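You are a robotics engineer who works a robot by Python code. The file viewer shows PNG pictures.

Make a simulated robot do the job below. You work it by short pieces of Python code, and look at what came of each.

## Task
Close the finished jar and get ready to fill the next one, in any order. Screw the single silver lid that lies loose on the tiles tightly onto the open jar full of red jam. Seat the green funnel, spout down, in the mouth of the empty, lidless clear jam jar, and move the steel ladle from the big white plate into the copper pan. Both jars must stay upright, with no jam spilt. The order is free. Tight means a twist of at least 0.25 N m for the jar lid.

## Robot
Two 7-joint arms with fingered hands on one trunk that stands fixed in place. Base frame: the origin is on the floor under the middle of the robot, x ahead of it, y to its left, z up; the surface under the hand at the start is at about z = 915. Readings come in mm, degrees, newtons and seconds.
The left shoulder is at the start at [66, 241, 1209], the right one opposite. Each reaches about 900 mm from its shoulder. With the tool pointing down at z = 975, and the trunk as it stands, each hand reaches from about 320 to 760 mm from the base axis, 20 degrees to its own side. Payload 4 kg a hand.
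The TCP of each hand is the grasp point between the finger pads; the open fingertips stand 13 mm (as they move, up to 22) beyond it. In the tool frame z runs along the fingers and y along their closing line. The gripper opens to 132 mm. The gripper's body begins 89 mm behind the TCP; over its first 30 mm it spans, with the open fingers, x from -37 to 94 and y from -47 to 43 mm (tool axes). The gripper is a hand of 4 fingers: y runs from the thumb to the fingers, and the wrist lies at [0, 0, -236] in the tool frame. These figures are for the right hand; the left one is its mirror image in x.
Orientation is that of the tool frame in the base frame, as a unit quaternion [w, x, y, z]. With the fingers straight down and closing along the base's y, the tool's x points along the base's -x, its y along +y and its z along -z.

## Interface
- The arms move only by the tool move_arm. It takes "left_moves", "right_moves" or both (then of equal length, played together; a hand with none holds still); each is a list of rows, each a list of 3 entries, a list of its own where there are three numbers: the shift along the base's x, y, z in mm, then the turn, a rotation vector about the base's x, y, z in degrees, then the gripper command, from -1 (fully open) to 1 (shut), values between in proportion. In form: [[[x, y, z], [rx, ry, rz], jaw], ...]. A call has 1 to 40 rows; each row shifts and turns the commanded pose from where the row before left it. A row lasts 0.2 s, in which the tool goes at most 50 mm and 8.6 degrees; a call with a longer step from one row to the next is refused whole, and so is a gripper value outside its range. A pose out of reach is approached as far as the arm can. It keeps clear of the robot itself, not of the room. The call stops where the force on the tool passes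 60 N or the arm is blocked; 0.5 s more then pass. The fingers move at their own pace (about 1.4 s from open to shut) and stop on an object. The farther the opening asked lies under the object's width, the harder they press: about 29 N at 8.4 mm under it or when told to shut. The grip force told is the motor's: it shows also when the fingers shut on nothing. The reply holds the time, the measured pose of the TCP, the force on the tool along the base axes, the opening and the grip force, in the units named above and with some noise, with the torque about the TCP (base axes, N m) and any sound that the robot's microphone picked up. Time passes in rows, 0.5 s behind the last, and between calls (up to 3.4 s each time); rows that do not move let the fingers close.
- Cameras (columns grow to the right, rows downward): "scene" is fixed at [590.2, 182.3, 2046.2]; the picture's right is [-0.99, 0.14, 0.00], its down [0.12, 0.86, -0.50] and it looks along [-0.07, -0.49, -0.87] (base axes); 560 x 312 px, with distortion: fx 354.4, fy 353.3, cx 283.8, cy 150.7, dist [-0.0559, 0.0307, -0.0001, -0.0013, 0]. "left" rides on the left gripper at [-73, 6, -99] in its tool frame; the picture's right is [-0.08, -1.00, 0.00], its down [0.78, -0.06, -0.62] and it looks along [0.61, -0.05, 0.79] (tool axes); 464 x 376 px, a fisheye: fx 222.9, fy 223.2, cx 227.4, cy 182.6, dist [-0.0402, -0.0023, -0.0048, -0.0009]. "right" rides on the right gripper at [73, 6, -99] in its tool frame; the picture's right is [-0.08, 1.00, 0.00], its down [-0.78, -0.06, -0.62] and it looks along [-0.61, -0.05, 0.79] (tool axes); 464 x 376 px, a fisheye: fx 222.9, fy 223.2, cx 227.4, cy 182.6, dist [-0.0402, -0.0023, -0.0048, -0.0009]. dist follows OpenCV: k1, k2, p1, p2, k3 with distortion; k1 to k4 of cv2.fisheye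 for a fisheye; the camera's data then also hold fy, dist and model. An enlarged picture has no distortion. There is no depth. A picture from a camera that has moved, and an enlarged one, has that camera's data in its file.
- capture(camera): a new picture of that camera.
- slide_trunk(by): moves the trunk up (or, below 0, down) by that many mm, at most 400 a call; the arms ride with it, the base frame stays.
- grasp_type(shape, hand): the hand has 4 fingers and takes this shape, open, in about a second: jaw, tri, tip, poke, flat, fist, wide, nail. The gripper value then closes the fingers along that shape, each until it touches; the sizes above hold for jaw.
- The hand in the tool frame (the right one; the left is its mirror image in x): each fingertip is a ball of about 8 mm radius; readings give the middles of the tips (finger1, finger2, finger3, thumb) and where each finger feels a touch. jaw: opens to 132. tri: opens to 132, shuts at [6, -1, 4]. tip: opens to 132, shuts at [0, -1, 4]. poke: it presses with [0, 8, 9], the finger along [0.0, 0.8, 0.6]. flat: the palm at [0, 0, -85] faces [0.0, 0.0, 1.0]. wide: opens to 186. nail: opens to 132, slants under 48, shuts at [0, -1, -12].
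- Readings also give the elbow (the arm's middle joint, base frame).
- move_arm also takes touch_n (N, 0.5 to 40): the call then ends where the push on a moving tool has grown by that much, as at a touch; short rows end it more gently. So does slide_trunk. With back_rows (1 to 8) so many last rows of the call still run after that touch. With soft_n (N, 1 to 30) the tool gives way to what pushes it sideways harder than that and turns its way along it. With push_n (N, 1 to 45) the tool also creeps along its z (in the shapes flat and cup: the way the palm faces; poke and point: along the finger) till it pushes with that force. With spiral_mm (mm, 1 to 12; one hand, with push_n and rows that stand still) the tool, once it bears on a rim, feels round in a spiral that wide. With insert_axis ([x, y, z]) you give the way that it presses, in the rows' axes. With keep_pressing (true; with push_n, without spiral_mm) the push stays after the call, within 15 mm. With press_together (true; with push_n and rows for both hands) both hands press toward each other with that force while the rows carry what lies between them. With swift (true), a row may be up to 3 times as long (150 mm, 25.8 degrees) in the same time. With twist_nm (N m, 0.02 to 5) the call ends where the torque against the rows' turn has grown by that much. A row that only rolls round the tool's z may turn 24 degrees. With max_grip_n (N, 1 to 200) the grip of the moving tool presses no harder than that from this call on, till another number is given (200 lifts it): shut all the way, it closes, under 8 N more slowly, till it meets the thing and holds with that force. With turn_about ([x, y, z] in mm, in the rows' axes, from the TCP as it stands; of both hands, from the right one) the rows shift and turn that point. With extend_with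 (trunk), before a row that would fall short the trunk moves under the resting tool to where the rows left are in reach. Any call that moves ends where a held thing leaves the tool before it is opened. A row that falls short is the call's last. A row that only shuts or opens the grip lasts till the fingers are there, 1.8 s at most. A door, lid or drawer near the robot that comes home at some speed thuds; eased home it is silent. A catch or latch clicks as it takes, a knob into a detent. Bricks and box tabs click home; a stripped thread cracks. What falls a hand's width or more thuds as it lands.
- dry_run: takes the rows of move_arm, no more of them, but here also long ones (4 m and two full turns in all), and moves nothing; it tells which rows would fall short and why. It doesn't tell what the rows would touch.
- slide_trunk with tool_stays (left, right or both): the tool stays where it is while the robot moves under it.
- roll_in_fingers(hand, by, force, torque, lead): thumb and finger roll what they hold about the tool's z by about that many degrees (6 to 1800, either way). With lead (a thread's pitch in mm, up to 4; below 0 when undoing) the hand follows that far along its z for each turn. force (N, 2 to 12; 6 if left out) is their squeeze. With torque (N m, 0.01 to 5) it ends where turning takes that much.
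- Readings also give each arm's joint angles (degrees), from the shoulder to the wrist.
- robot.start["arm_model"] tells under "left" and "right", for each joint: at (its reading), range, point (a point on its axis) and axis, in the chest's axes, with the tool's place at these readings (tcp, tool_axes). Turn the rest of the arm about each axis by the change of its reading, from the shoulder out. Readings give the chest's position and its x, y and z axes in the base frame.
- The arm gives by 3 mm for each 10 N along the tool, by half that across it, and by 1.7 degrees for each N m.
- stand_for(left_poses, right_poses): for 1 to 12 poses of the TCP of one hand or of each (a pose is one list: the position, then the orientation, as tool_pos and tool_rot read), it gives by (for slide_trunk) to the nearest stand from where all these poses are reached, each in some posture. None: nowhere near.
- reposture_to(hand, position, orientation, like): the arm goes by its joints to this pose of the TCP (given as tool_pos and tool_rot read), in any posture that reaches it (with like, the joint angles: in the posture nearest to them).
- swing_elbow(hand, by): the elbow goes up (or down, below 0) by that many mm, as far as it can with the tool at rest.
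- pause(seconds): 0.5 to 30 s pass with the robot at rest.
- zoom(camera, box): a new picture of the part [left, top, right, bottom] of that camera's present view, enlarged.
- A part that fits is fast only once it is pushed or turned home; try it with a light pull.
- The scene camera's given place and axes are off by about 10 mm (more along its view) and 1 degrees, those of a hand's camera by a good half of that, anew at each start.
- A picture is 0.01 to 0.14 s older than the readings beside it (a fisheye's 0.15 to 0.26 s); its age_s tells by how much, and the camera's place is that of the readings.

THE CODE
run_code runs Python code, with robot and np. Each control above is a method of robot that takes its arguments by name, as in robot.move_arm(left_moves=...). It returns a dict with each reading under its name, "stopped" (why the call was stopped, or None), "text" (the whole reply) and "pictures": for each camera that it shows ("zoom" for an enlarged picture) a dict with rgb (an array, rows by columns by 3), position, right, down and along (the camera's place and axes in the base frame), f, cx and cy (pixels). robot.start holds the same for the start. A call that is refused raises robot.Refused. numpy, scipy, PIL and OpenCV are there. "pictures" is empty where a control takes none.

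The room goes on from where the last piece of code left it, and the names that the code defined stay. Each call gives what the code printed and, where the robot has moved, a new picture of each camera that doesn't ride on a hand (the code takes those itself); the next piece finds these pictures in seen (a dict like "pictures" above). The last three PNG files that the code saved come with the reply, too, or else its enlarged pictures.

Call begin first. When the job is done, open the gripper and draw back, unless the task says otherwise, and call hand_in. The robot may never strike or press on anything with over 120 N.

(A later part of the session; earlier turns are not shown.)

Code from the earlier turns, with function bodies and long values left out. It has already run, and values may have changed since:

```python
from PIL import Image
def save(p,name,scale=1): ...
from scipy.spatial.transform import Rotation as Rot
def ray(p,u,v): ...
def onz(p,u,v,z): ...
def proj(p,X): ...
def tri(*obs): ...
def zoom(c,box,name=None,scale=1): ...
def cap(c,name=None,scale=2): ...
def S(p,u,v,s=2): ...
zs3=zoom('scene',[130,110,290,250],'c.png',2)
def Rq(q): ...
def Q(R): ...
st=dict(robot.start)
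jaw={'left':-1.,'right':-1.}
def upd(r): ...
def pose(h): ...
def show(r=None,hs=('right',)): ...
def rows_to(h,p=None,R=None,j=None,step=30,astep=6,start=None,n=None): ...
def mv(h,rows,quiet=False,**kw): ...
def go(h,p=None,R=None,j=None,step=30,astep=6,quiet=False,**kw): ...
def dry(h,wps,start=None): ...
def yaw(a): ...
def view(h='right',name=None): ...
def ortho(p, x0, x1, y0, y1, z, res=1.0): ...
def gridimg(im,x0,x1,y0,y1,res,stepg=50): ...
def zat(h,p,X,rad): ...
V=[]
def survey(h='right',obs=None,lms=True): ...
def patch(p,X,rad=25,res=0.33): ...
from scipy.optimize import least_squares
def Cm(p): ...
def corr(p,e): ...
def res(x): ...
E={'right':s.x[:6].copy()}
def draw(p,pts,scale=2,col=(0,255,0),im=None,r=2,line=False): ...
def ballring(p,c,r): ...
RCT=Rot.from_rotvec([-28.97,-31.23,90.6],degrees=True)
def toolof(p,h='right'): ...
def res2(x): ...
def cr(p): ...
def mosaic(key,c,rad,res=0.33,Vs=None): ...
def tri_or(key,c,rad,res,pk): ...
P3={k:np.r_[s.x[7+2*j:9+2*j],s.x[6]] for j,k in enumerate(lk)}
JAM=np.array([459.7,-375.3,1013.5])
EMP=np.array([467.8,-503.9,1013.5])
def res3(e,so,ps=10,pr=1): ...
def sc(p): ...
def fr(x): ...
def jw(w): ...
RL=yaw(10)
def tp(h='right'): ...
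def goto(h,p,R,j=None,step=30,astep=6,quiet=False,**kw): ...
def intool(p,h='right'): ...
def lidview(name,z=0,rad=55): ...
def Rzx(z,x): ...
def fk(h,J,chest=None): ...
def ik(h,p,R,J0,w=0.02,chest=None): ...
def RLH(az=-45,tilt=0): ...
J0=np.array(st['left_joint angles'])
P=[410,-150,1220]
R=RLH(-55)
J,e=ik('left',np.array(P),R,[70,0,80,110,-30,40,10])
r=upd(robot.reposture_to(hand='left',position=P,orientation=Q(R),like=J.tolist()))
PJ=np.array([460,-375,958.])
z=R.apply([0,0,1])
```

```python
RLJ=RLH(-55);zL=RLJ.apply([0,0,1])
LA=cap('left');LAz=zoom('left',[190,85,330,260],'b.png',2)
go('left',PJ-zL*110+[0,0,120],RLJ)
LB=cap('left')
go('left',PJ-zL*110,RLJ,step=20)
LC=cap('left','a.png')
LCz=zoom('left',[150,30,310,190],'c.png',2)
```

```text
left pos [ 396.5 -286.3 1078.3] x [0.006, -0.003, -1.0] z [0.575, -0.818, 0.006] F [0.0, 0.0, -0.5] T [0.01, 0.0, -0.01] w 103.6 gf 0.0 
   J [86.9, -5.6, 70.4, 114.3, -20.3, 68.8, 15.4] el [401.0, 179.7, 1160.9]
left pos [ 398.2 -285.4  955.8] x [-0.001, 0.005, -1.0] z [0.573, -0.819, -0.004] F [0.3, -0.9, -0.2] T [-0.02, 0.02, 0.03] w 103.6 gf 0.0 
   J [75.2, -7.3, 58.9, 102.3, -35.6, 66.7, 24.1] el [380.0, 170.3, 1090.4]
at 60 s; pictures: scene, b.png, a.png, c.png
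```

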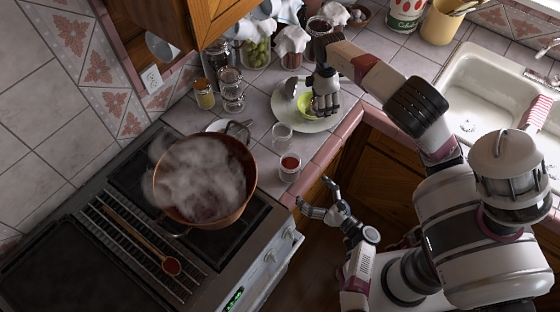

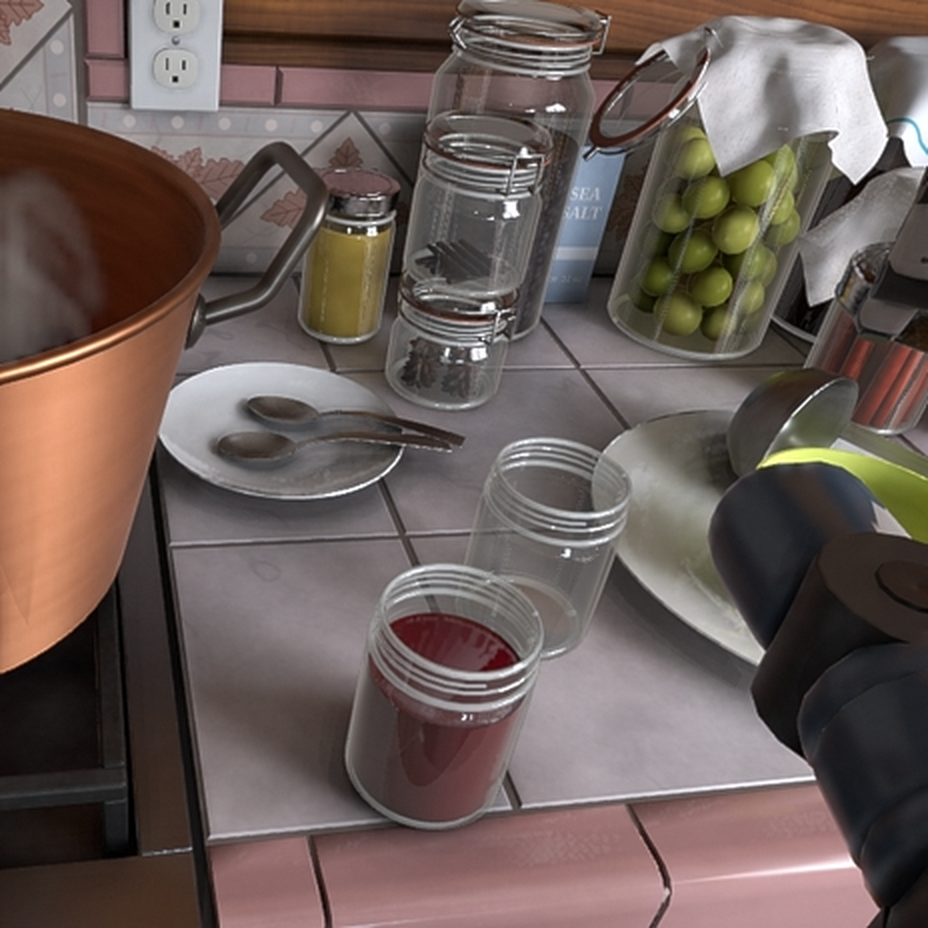

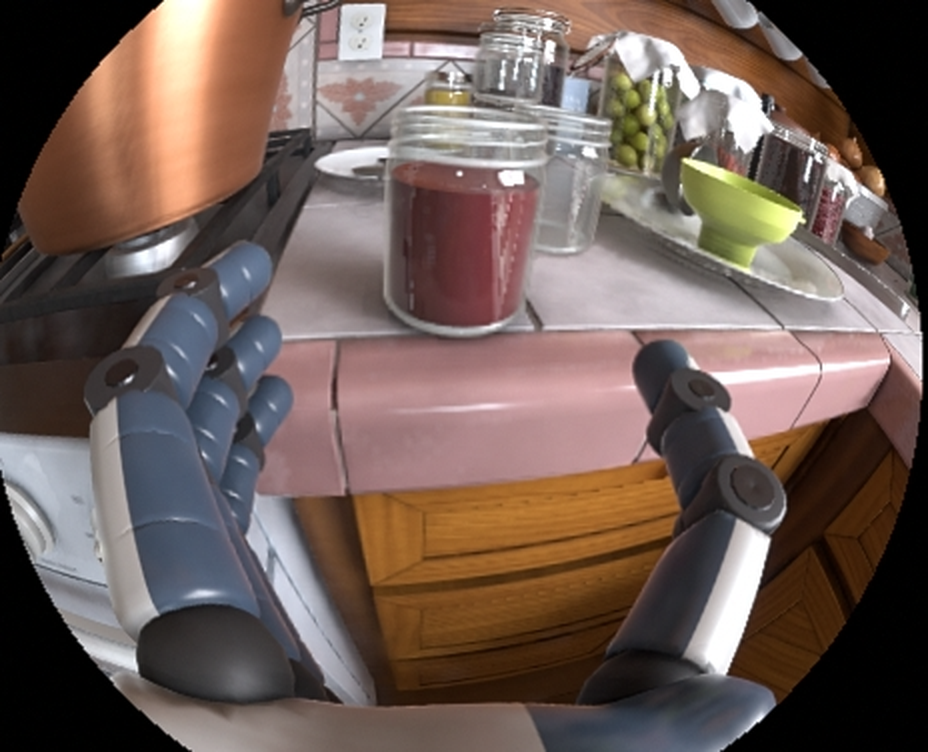

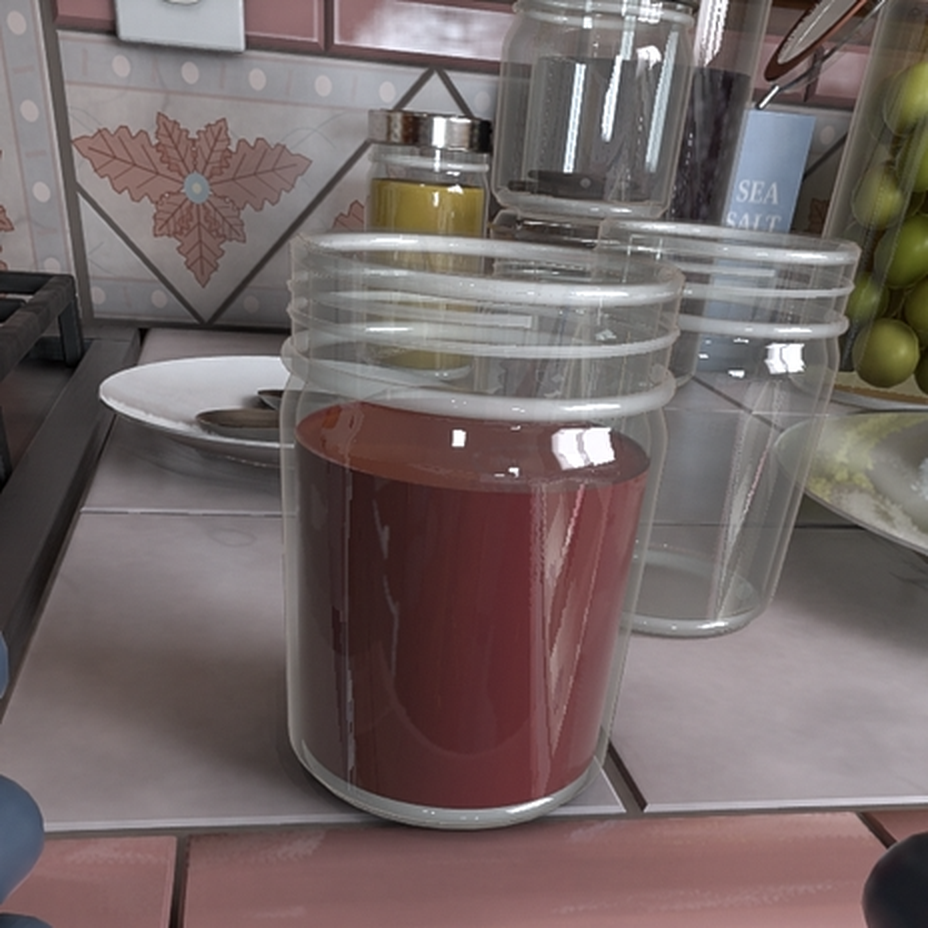

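```python
tL,RLm=pose('left')
print(RLm.inv().apply(LC['position']-tL),(RLm.inv()*Rot.from_matrix(Cm(LC))).as_rotvec(degrees=True).round(2).tolist())
def camR(r,d,a):
    M=np.array([r,d,a],float).T;U,_,Vt=np.linalg.svd(M);return Rot.from_matrix(U@Vt)
Mr=RCT.as_matrix();Mx=np.diag([-1,1,1.]);Ml=Mx@Mr@np.diag([-1,1,1.]);LCT=Rot.from_matrix(Ml);print(LCT.as_rotvec(degrees=True))
def toolof(p,h='right'):
    R=Rot.from_matrix(Cm(p))*(RCT if h=='right' else LCT).inv();return p['position']-R.apply([73 if h=='right' else -73,6,-99]),R
t_,R_=toolof(LC,'left');print(t_,tL,st['left_fingertips'])
tipsL=R_.apply([[-23,60,5],[0,60,5],[23,60,5],[0,-62,4]])+t_
so=[(LAz,404,537,P3['A']),(LAz,580,368,P3['F']),(LAz,519,811,P3['G']),(LAz,462,612,JAM),(LAz,561,477,EMP),(LCz,638,813,P3['G']),(LCz,487,266,JAM),(LCz,730,243,EMP),(LC,785,328,P3['B'])]+[(LC,u,v,X) for (u,v),X in zip([(243,272),(255,342),(268,400),(662,370)],tipsL)]
s4=least_squares(res3,np.zeros(6),args=(so,6,.6));print(s4.x.round(2).tolist(),s4.fun);E['left']=s4.x
def cl(p): return corr(p,E['left'])
print('pan handle',tri(S(sc(zs3),738,100),S(cl(LAz),320,195)),tri(S(sc(zs3),655,52),S(cl(LAz),278,150)))
def circ(c,r,n=80):
    t=np.linspace(0,2*np.pi,n);return np.array(c)+r*np.stack([np.cos(t),np.sin(t),0*t],1)
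q=cl(LCz);im=None
for z,r_ in ((1013.5,34.2),(1000,35),(990,36),(920,36)): im=draw(q,circ([JAM[0],JAM[1],z],r_),im=im,line=True)
Image.fromarray(im).save('a.png')
```

```text
[-73.3   6.  -98.6] [-28.94, 31.24, -90.63]
[-29.   31.2 -90.6]
[ 398.4 -285.8  956.2] [ 398.2 -285.4  955.8] [[-22.9, 60.4, 5.4], [0.0, 60.4, 5.1], [23.1, 60.3, 4.5], [0.0, -61.7, 4.2]]
[-0.18, -2.61, 1.56, 0.38, -0.37, -0.01] [-0.9  0.6  0.7 -0.4 -0.9 -0.2 -0.6  2.3  1.  -0.5 -0.7 -0.7  0.1 -1.5 -1.  -2.   0.6  0.4  0.9  0.5  1.3  0.3  1.5  0.1 -0.8  0.  -0.  -0.4  0.3  0.6 -0.6
 -0. ]
pan handle (array([ 580.4, -421.6, 1146.1]), [3.1, 3.1]) (array([ 635.5, -472.3, 1140.8]), [1.4, 1.4])
at 60 s; pictures: a.png
```

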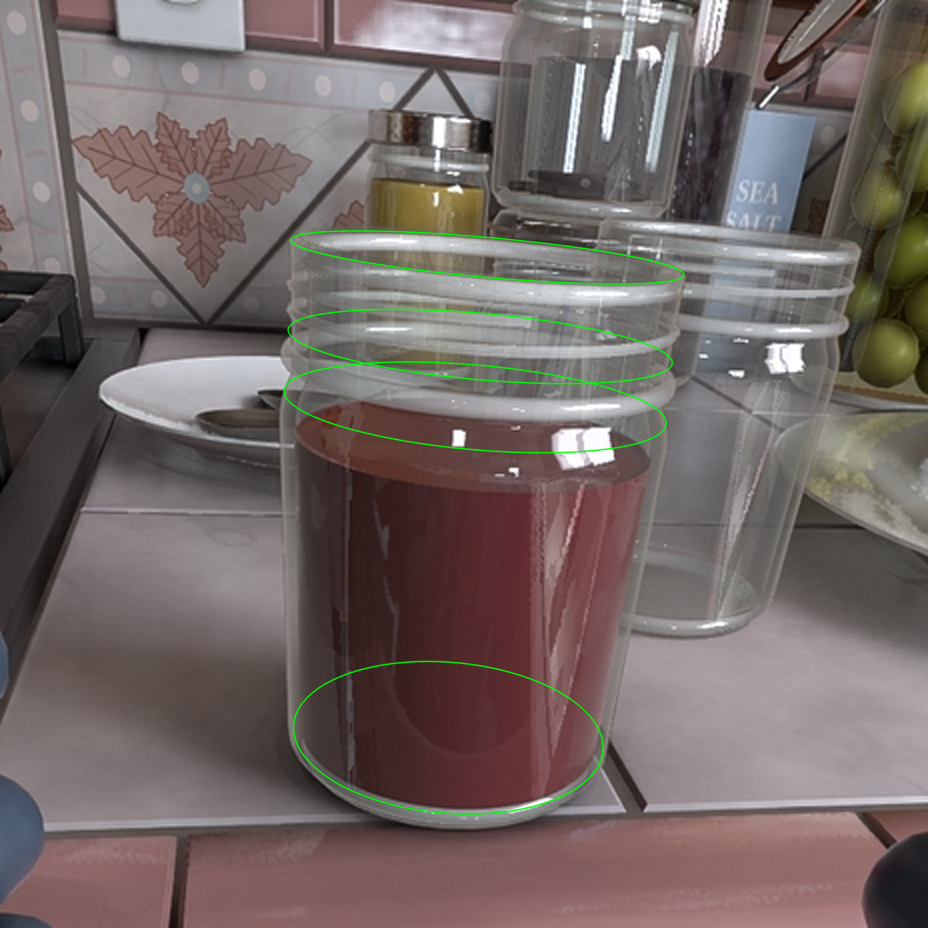

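```python
PJ=np.r_[JAM[:2],958]-RLJ.apply([0,-0.5,3])
r=goto('left',PJ-zL*60,RLJ,step=12,touch_n=4)
r=goto('left',PJ,RLJ,step=6,touch_n=3)
t,R=tp('left');print(t,PJ,R.inv().apply(JAM-t))
cap('left','a.png')
```

```text
left pos [ 425.  -322.4  959.4] x [-0.001, -0.003, -1.0] z [0.574, -0.819, 0.001] F [0.7, 0.4, -0.3] T [0.01, 0.0, 0.0] w 103.6 gf 0.0 
   J [74.7, -11.3, 61.6, 92.6, -34.7, 60.6, 26.1] el [375.8, 146.2, 1091.3]
left pos [ 457.9 -370.7  957.6] x [-0.001, 0.005, -1.0] z [0.573, -0.819, -0.004] F [0.5, 0.1, -1.1] T [0.04, 0.0, -0.03] w 103.6 gf 0.1 
   J [62.0, -13.6, 76.2, 78.2, -40.2, 44.3, 15.1] el [343.4, 132.5, 1032.2]
[ 457.5 -371.1  958.6] [ 458.4 -372.6  958. ] [-55.   -0.5   4.5]
at 65 s; pictures: scene, a.png
```

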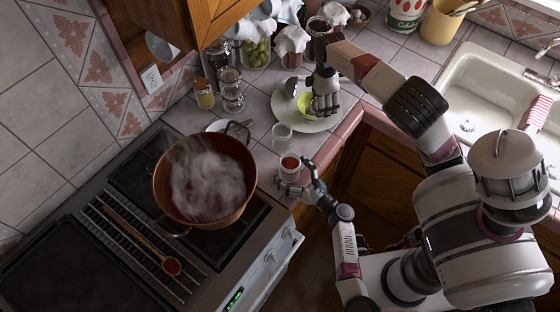

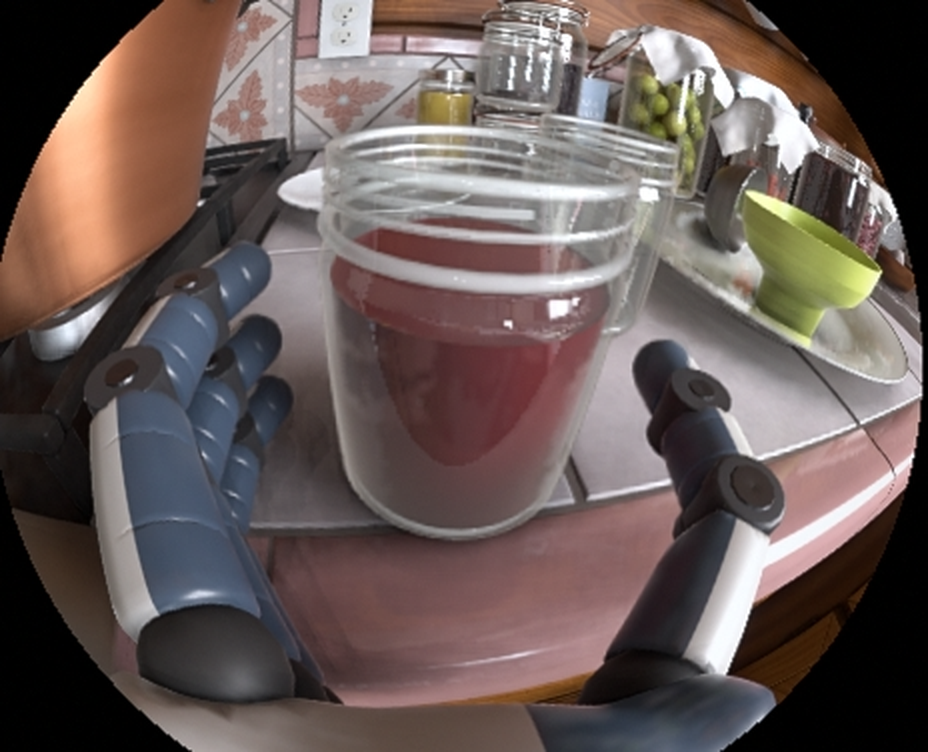

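```python
mv('left',[[RLJ.apply([1,-0.5,2.5]).tolist(),[0,0,0],jw(84)]]+[[[0,0,0],[0,0,0],jw(84)]]*2,quiet=True)
r=mv('left',[[[0,0,0],[0,0,0],jw(50)]]*5,max_grip_n=6);print(r.get('left_touch'),r['left_fingertips'])
r=mv('left',[[[0,0,0],[0,0,0],jw(40)]]*5,max_grip_n=29);print(r.get('left_touch'),r['left_fingertips'],r['left_mean force'])
p=cap('left','a.png')
LD=zoom('left',[140,40,340,160]);q=cl(LD)
Image.fromarray(draw(q,circ(JAM,34.2),line=True)).save('b.png')
```

```text
left pos [ 459.6 -372.4  957.2] x [-0.001, 0.005, -1.0] z [0.571, -0.821, -0.004] F [1.9, 0.8, -0.6] T [-0.02, 0.02, 0.02] w 65.7 gf 6.1 
   J [60.3, -13.6, 77.8, 77.1, -41.2, 42.8, 13.9] el [332.5, 133.3, 1026.0]
[[-22.8, 31.8, 4.9], [0.0, 31.2, 5.3], [22.0, 32.4, 5.2], [0.1, -37.3, 4.3]] [[-23.5, 38.2, 5.9], [0.3, 38.8, 5.2], [23.4, 38.6, 5.4], [0.3, -45.3, 4.3]]
left pos [ 459.6 -372.8  957.3] x [0.0, 0.003, -1.0] z [0.572, -0.82, -0.003] F [0.8, 0.3, 0.5] T [-0.01, 0.01, 0.02] w 62.6 gf 29.0 
   J [60.3, -13.7, 77.8, 77.1, -41.3, 42.8, 13.9] el [335.1, 132.9, 1030.2]
[[-22.4, 32.3, 5.1], [0.1, 31.7, 4.8], [22.8, 33.1, 5.2], [-0.1, -36.9, 3.5]] [[-22.5, 37.3, 4.7], [-0.1, 37.1, 5.2], [23.3, 37.8, 4.6], [-0.1, -43.2, 3.5]] [1.45, 0.3, -0.02]
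at 70 s; pictures: scene, a.png, b.png
```

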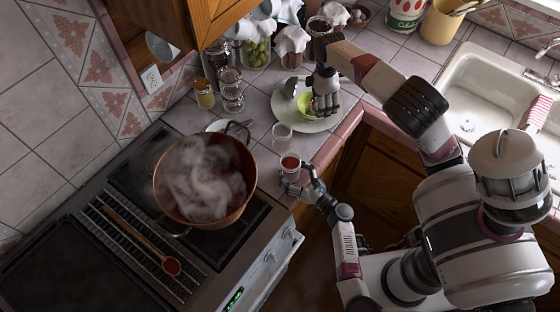

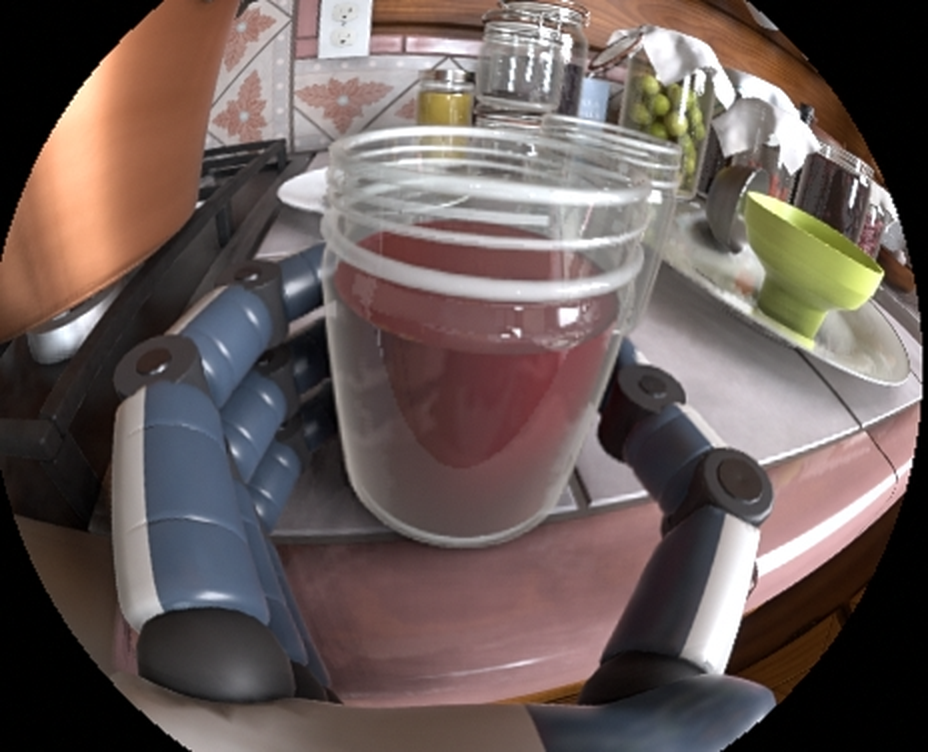

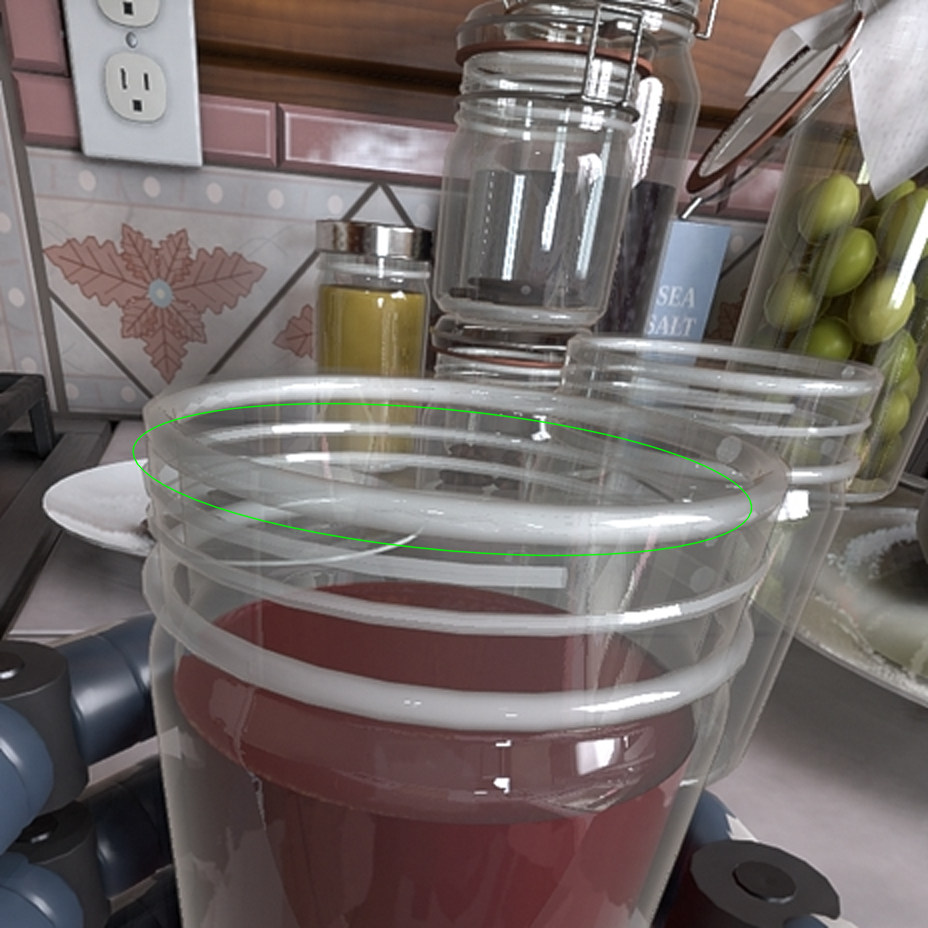

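```python
dry('right',[([440,-440,1140],yaw(-70)),([455,-320,1130],yaw(90)),([458,-377,1040],yaw(90)),([458,-377,1015],yaw(90)),([458,-377,1015],yaw(0)),([458,-377,1015],yaw(-100))])
n0=len(V)
goto('right',[440,-440,1130],yaw(-70));survey(obs={'jam':(JAM,55)},lms=False)
goto('right',[440,-400,1140],yaw(10),quiet=True)
goto('right',[455,-330,1130],yaw(90));survey(obs={'jam':(JAM,55)},lms=False)
Image.fromarray(mosaic('jam',(460,-376,1014),50,.2,V[n0:])).save('a.png')
show(st,('left',))
```

```text
11 every row is in reach
right fingertips at the last pose, as now bent (base frame): [[499.0, -360.0, 1009.0], [501.0, -384.0, 1009.0], [490.0, -405.0, 1009.0], [417.0, -369.0, 1010.0]]
right pos [ 442.3 -440.7 1132.3] x [-0.341, 0.94, -0.007] z [0.003, -0.007, -1.0] F [0.3, 0.4, -1.1] T [0.03, 0.04, 0.0] w 62.3 gf 20.0 
   J [141.4, -17.2, -59.8, 104.4, -133.4, 70.9, 93.0] el [302.9, -164.8, 1449.7]
right pos [ 456.1 -329.7 1130.7] x [0.003, -1.0, 0.001] z [-0.004, -0.001, -1.0] F [-0.5, 0.7, -0.8] T [-0.01, -0.04, 0.02] w 62.4 gf 19.5 
   J [160.8, -14.1, -27.7, 109.7, -153.8, 58.5, -36.6] el [219.1, -170.8, 1511.5]
left pos [ 459.2 -372.9  957.3] x [0.001, 0.006, -1.0] z [0.575, -0.818, -0.004] F [0.0, 0.6, 0.6] T [-0.03, -0.01, 0.01] w 62.2 gf 29.1 
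   J [60.4, -13.7, 77.8, 77.2, -41.2, 42.9, 13.8] el [335.6, 131.5, 1028.4]
at 80 s; pictures: scene, a.png
```

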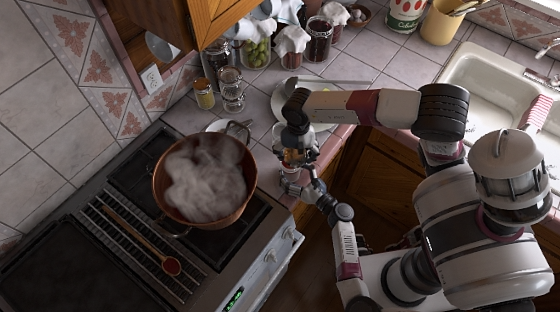

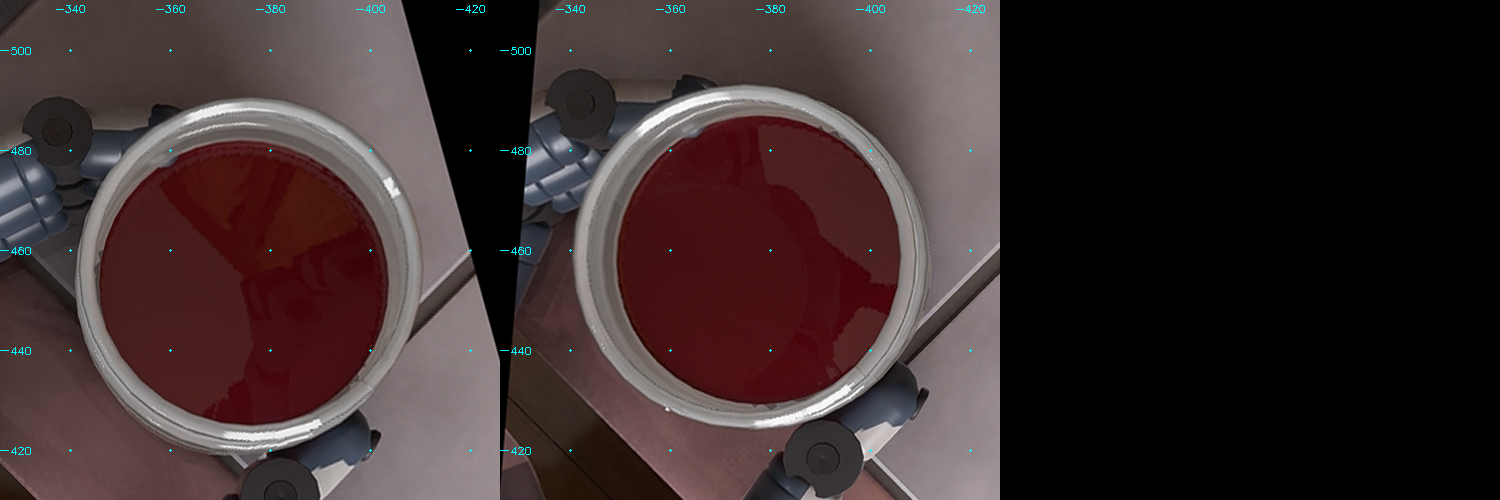

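```python
JAM2=np.array([457.6,-375.5,1014]);OFF=np.array([0.6,1.0,0])
RS=yaw(90)
goto('right',np.r_[JAM2[:2],1075]-RS.apply(OFF),RS,step=15,quiet=True)
goto('right',np.r_[JAM2[:2],1037]-RS.apply(OFF),RS,step=8,touch_n=3)
def rpose(n=1):
    t,R=tp('right');t2,R2=pose('right');print('cam',t,(R*RS.inv()).as_rotvec(degrees=True).round(2).tolist(),'read',t2);return t,R
rpose()
LE=zoom('left',[130,0,350,160],'a.png',2)
RE=lidview('b.png',-1)
cap('left','c.png')
```

```text
right pos [ 460.5 -375.2 1037.1] x [-0.0, -1.0, 0.004] z [0.004, -0.004, -1.0] F [0.3, 0.4, 0.5] T [-0.01, 0.02, -0.02] w 62.4 gf 20.2 
   J [148.2, -9.5, -31.8, 112.0, -144.6, 46.0, -48.8] el [286.9, -202.0, 1471.2]
cam [ 461.  -375.4 1037.8] [-0.21, -0.31, -0.01] read [ 460.5 -375.2 1037.1]
at 84 s; pictures: scene, a.png, b.png, c.png
```

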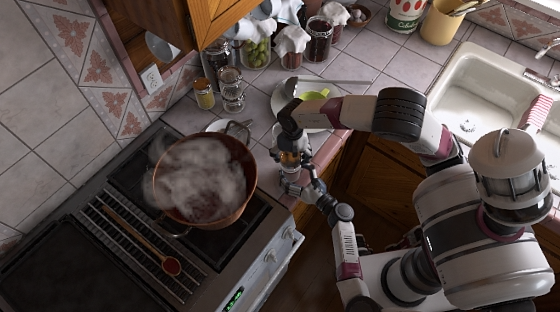

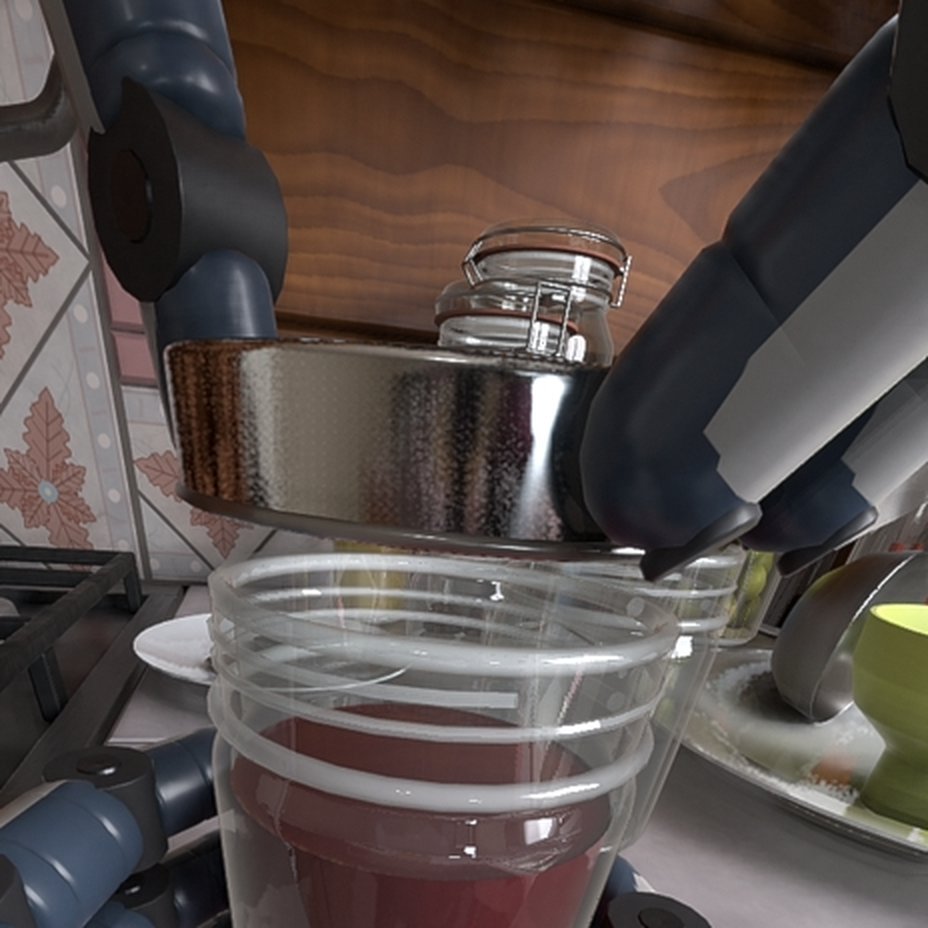

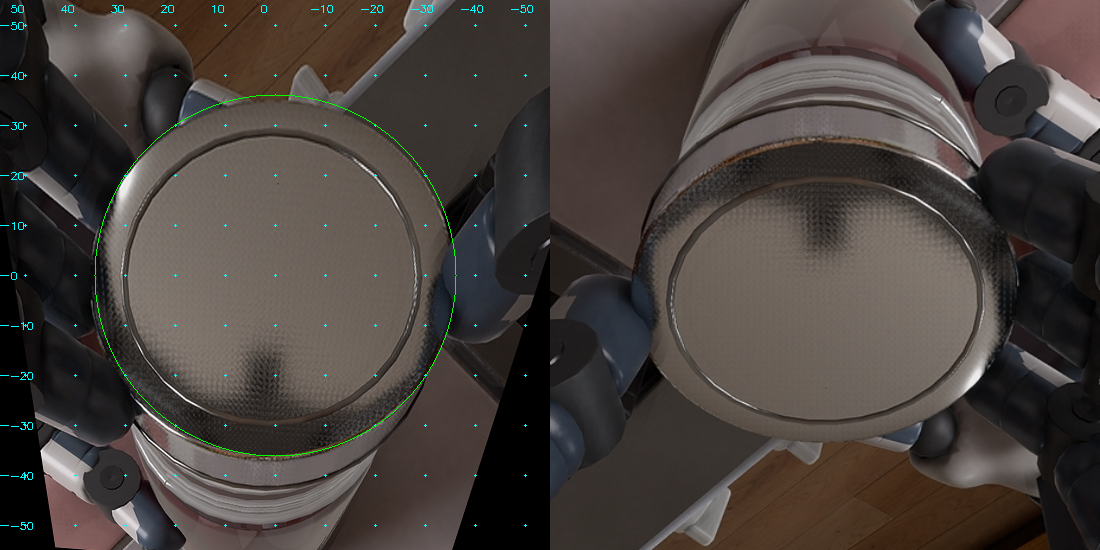

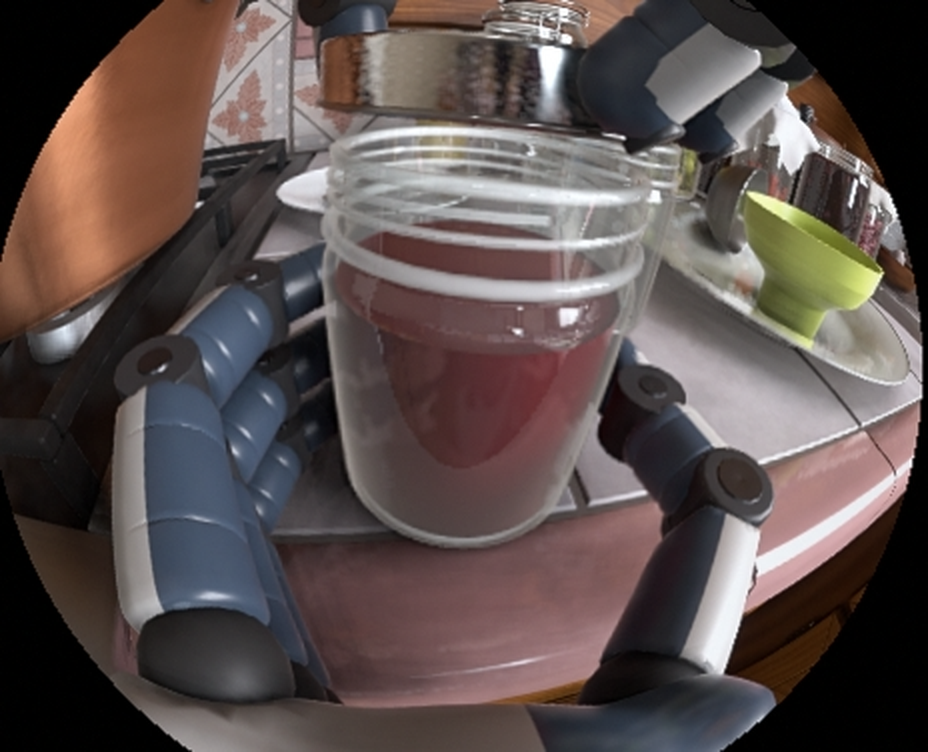

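```python
def fitc(q,pts,r,x0,s=2,freeR=False):
    def f(x):
        P=np.array([onz(*S(q,u,v,s),x[2]) for u,v in pts]);return np.hypot(P[:,0]-x[0],P[:,1]-x[1])-r
    def g(x):
        uv=(proj(q,circ(x[:3],r,720))+.5)*s-.5;return [np.min(np.linalg.norm(uv-np.array(p),axis=1)) for p in pts]
    o=least_squares(g,x0,diff_step=1e-4);return o.x,np.round(o.fun,1)
q=cl(LE)
rimL,e=fitc(q,[(207,580),(260,557),(350,553),(450,560),(560,582),(640,608),(680,634),(620,653),(520,656),(400,643),(300,620),(230,598)],34.2,JAM2);print(rimL,e)
t,R=tp('right');lc=t+R.apply([.6,1,0]);print(lc)
dl=rimL-JAM2
im=draw(q,circ(rimL,34.2),line=True)
for z,r_ in ((1,36.2),(14,37)): im=draw(q,circ(lc+dl-[0,0,z],r_),im=im,line=True,col=(255,0,0))
Image.fromarray(im).save('a.png')
RF=zoom('right',[160,70,300,190]);q=cr(RF);im=None
for z,r_ in ((1014,34.2),(997.5,36),(920,36.5)): im=draw(q,circ([*JAM2[:2],z],r_),im=im,line=True)
for z,r_ in ((1,36.2),(14,37)): im=draw(q,circ(lc-[0,0,z],r_),im=im,line=True,col=(255,0,0))
Image.fromarray(im).save('b.png')
```

```text
[ 456.8 -375.7 1017. ] [3.6 2.1 1.2 0.4 5.6 8.9 3.2 1.6 1.3 1.8 6.2 3.7]
[ 460.  -376.  1037.8]
at 84 s; pictures: a.png, b.png
```

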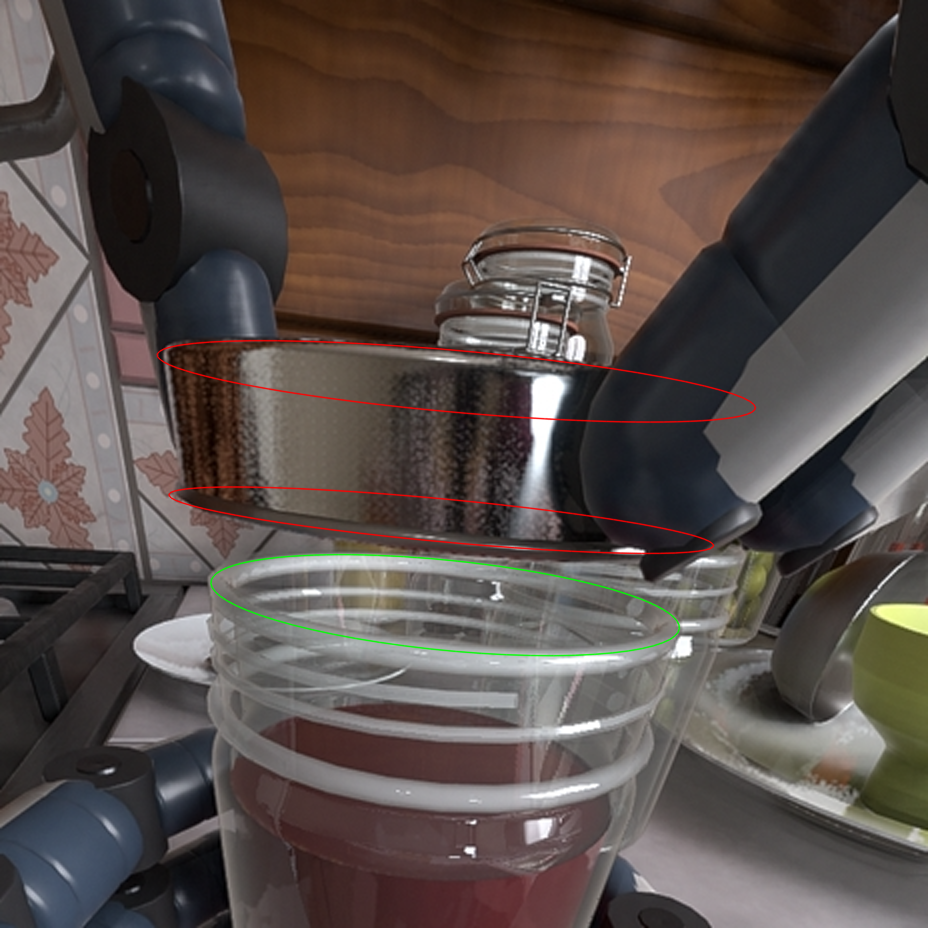

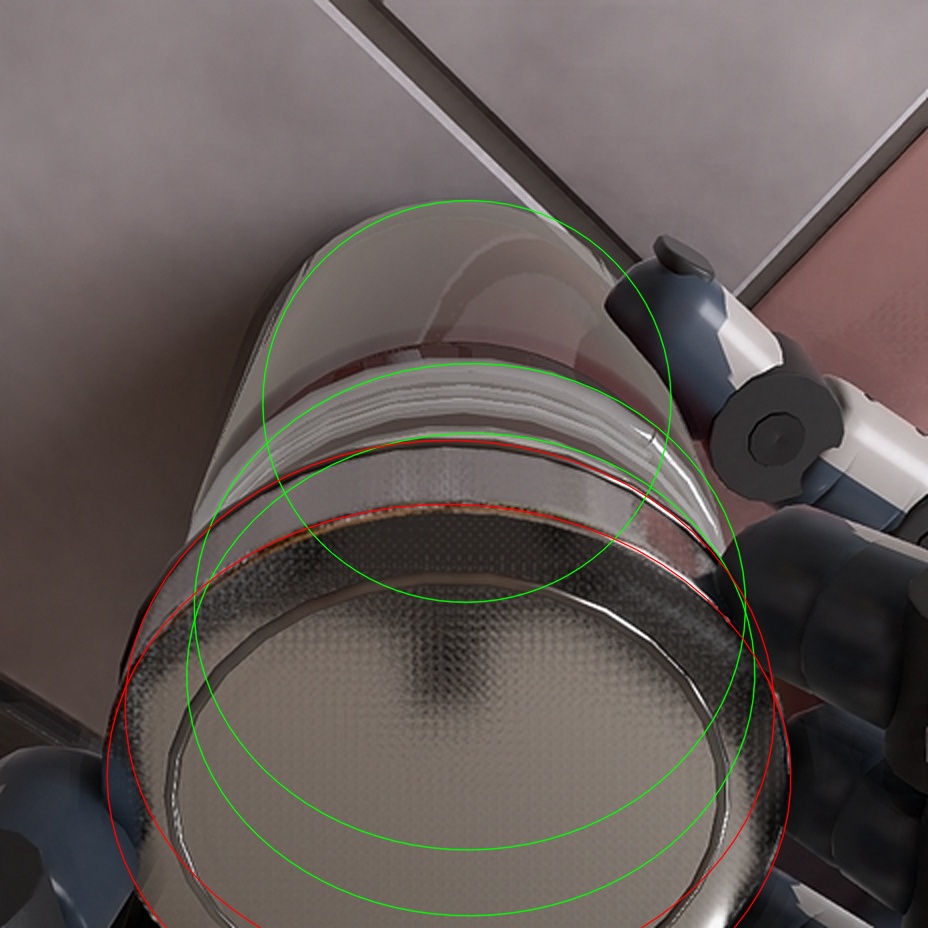

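```python
J_=jaw['right']
mv('right',[[[-1.7,0.2,-4],[0.15,0.2,0],J_]],quiet=True);rpose()
r=mv('right',[[[0,0,-1],[0,0,0],J_]]*20,touch_n=4);rpose();show(st,('left',));print(r.get('right_touch'),r['right_fingertips'])
LE=zoom('left',[130,0,350,160],'a.png',2)
RE=lidview('b.png',-1)
```

```text
cam [ 457.3 -373.2 1034.2] [-0.24, -0.2, -0.02] read [ 457.6 -373.9 1033.7]
right pos [ 458.8 -373.4 1026. ] x [-0.0, -1.0, 0.004] z [0.004, -0.004, -1.0] F [0.1, -0.5, -0.9] T [-0.03, -0.02, 0.0] w 62.5 gf 19.8 
   J [147.3, -9.1, -31.2, 112.7, -143.7, 44.3, -49.4] el [288.5, -202.3, 1472.4]
STOPPED stopped in row 10 (right hand): the force on the tool changed by as much as was asked; the commanded pose now lies on the row's line, as far along as the tool got
cam [ 458.9 -373.9 1026.2] [-0.25, -0.32, 0.1] read [ 458.8 -373.4 1026. ]
left pos [ 459.1 -372.7  957.3] x [0.0, 0.006, -1.0] z [0.572, -0.82, -0.005] F [0.0, -0.2, 0.0] T [-0.02, -0.01, -0.01] w 62.2 gf 28.6 
   J [60.2, -13.7, 77.7, 77.1, -41.4, 42.8, 14.0] el [335.0, 128.6, 1026.0]
STOPPED stopped in row 10 (right hand): the force on the tool changed by as much as was asked; the commanded pose now lies on the row's line, as far along as the tool got
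[[19.3, 32.4, 4.2], [-0.4, 38.6, 5.1], [-19.4, 31.7, 4.3], [0.3, -35.1, 3.7]] [[23.2, 37.6, 5.9], [0.2, 43.0, 4.9], [-23.6, 36.2, 5.0], [0.0, -42.3, 3.4]]
at 87 s; pictures: scene, a.png, b.png
```

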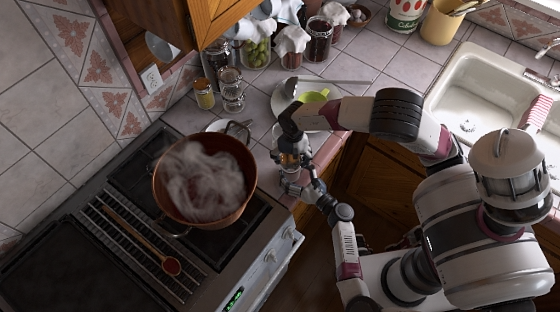

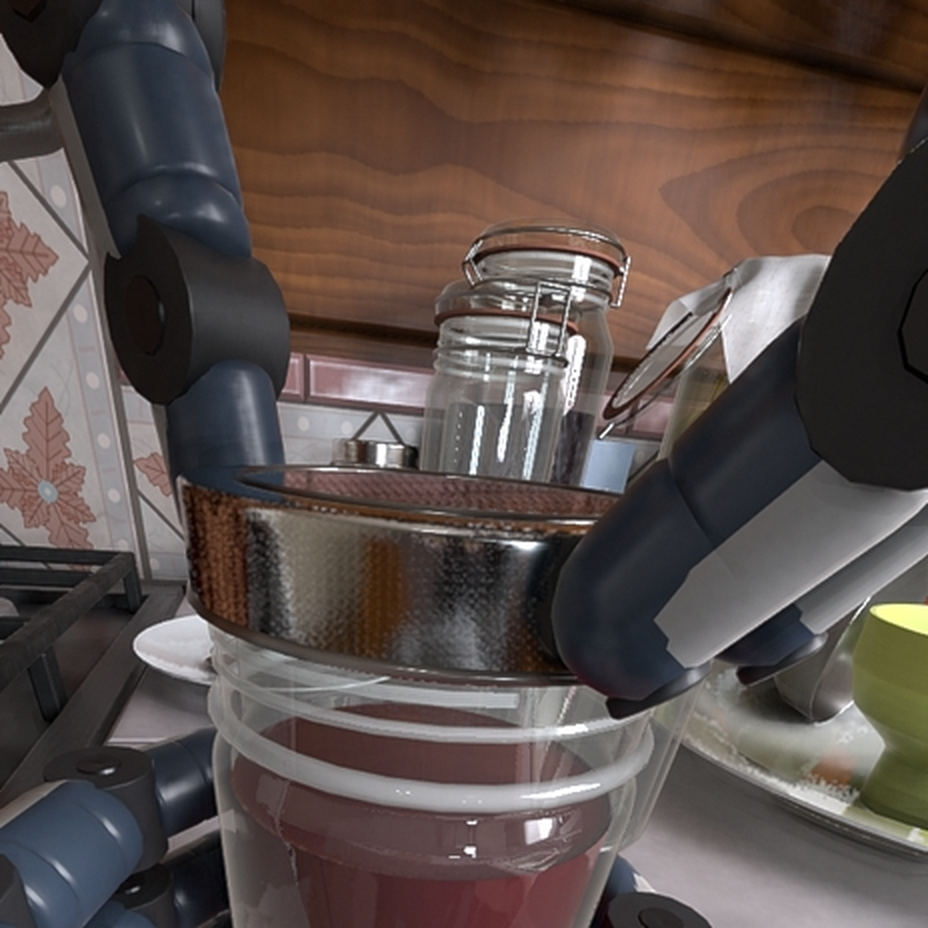

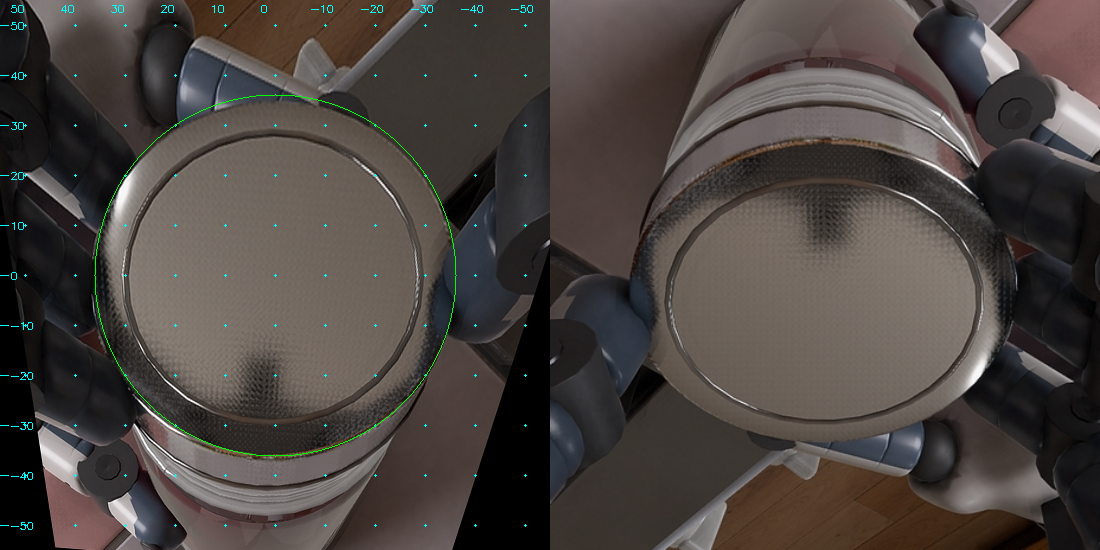

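```python
mv('right',[[[0.4,-1.2,0],[0,0,0],J_]],quiet=True);rpose()
r=mv('right',[[[0,0,0],[0,0,0],J_]]*10,push_n=6);rpose();show(st,('left',));print(r.get('right_touch'),r['right_fingertips'])
print([l for l in r['text'].split('\n') if not l.startswith(('left','chest','trunk'))])
LE=zoom('left',[130,0,350,160],'a.png',2)
RF=zoom('right',[160,70,300,190],'b.png',2)
```

```text
cam [ 459.7 -374.3 1027. ] [-0.04, -0.29, 0.02] read [ 459.5 -375.5 1026.9]
right pos [ 457.8 -374.4 1020.7] x [0.0, -1.0, -0.003] z [0.0, 0.003, -1.0] F [0.0, 1.9, 5.0] T [0.08, 0.09, 0.02] w 62.1 gf 20.8 
   J [146.3, -8.4, -31.1, 112.3, -143.4, 43.9, -49.8] el [292.9, -205.2, 1467.7]
cam [ 460.  -374.8 1019.5] [0.15, 0.02, -0.09] read [ 457.8 -374.4 1020.7]
left pos [ 459.2 -373.   957.3] x [0.0, 0.006, -1.0] z [0.572, -0.82, -0.005] F [0.3, -1.9, 0.2] T [0.0, -0.02, 0.01] w 62.2 gf 29.0 
   J [60.2, -13.8, 77.7, 76.9, -41.4, 42.7, 14.1] el [335.0, 128.6, 1026.0]
[[20.7, 31.9, 3.8], [-0.8, 38.3, 5.0], [-18.7, 32.5, 4.9], [0.1, -36.0, 3.6]] [[23.2, 36.2, 4.9], [0.2, 43.0, 4.9], [-23.6, 36.2, 5.0], [0.0, -42.3, 3.4]]
['t: 89.6', 'right_tool_pos: [457.8, -374.4, 1020.7]', 'right_tool_rot: [0.001, -0.707, 0.707, 0.001]', 'right_contact_force: [0.0, 1.9, 5.0]', 'right_mean force: [-0.15, 2.34, 3.03]', 'right_torque: [0.08, 0.09, 0.02]', 'right_grip_width: 62.1', 'right_finger_force: 20.8', 'right_shape: jaw', 'right_fingertips: [[23.2, 36.2, 4.9], [0.2, 43.0, 4.9], [-23.6, 36.2, 5.0], [0.0, -42.3, 3.4]]', 'right_touch: [[20.7, 31.9, 3.8], [-0.8, 38.3, 5.0], [-18.7, 32.5, 4.9], [0.1, -36.0, 3.6]]', 'right_joint angles: [146.3, -8.4, -31.1, 112.3, -143.4, 43.9, -49.8]', 'right_elbow: [292.9, -205.2, 1467.7]', "right joints allow a turn about the tool's z of: [50.0, -140.0]"]
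at 90 s; pictures: scene, a.png, b.png
```

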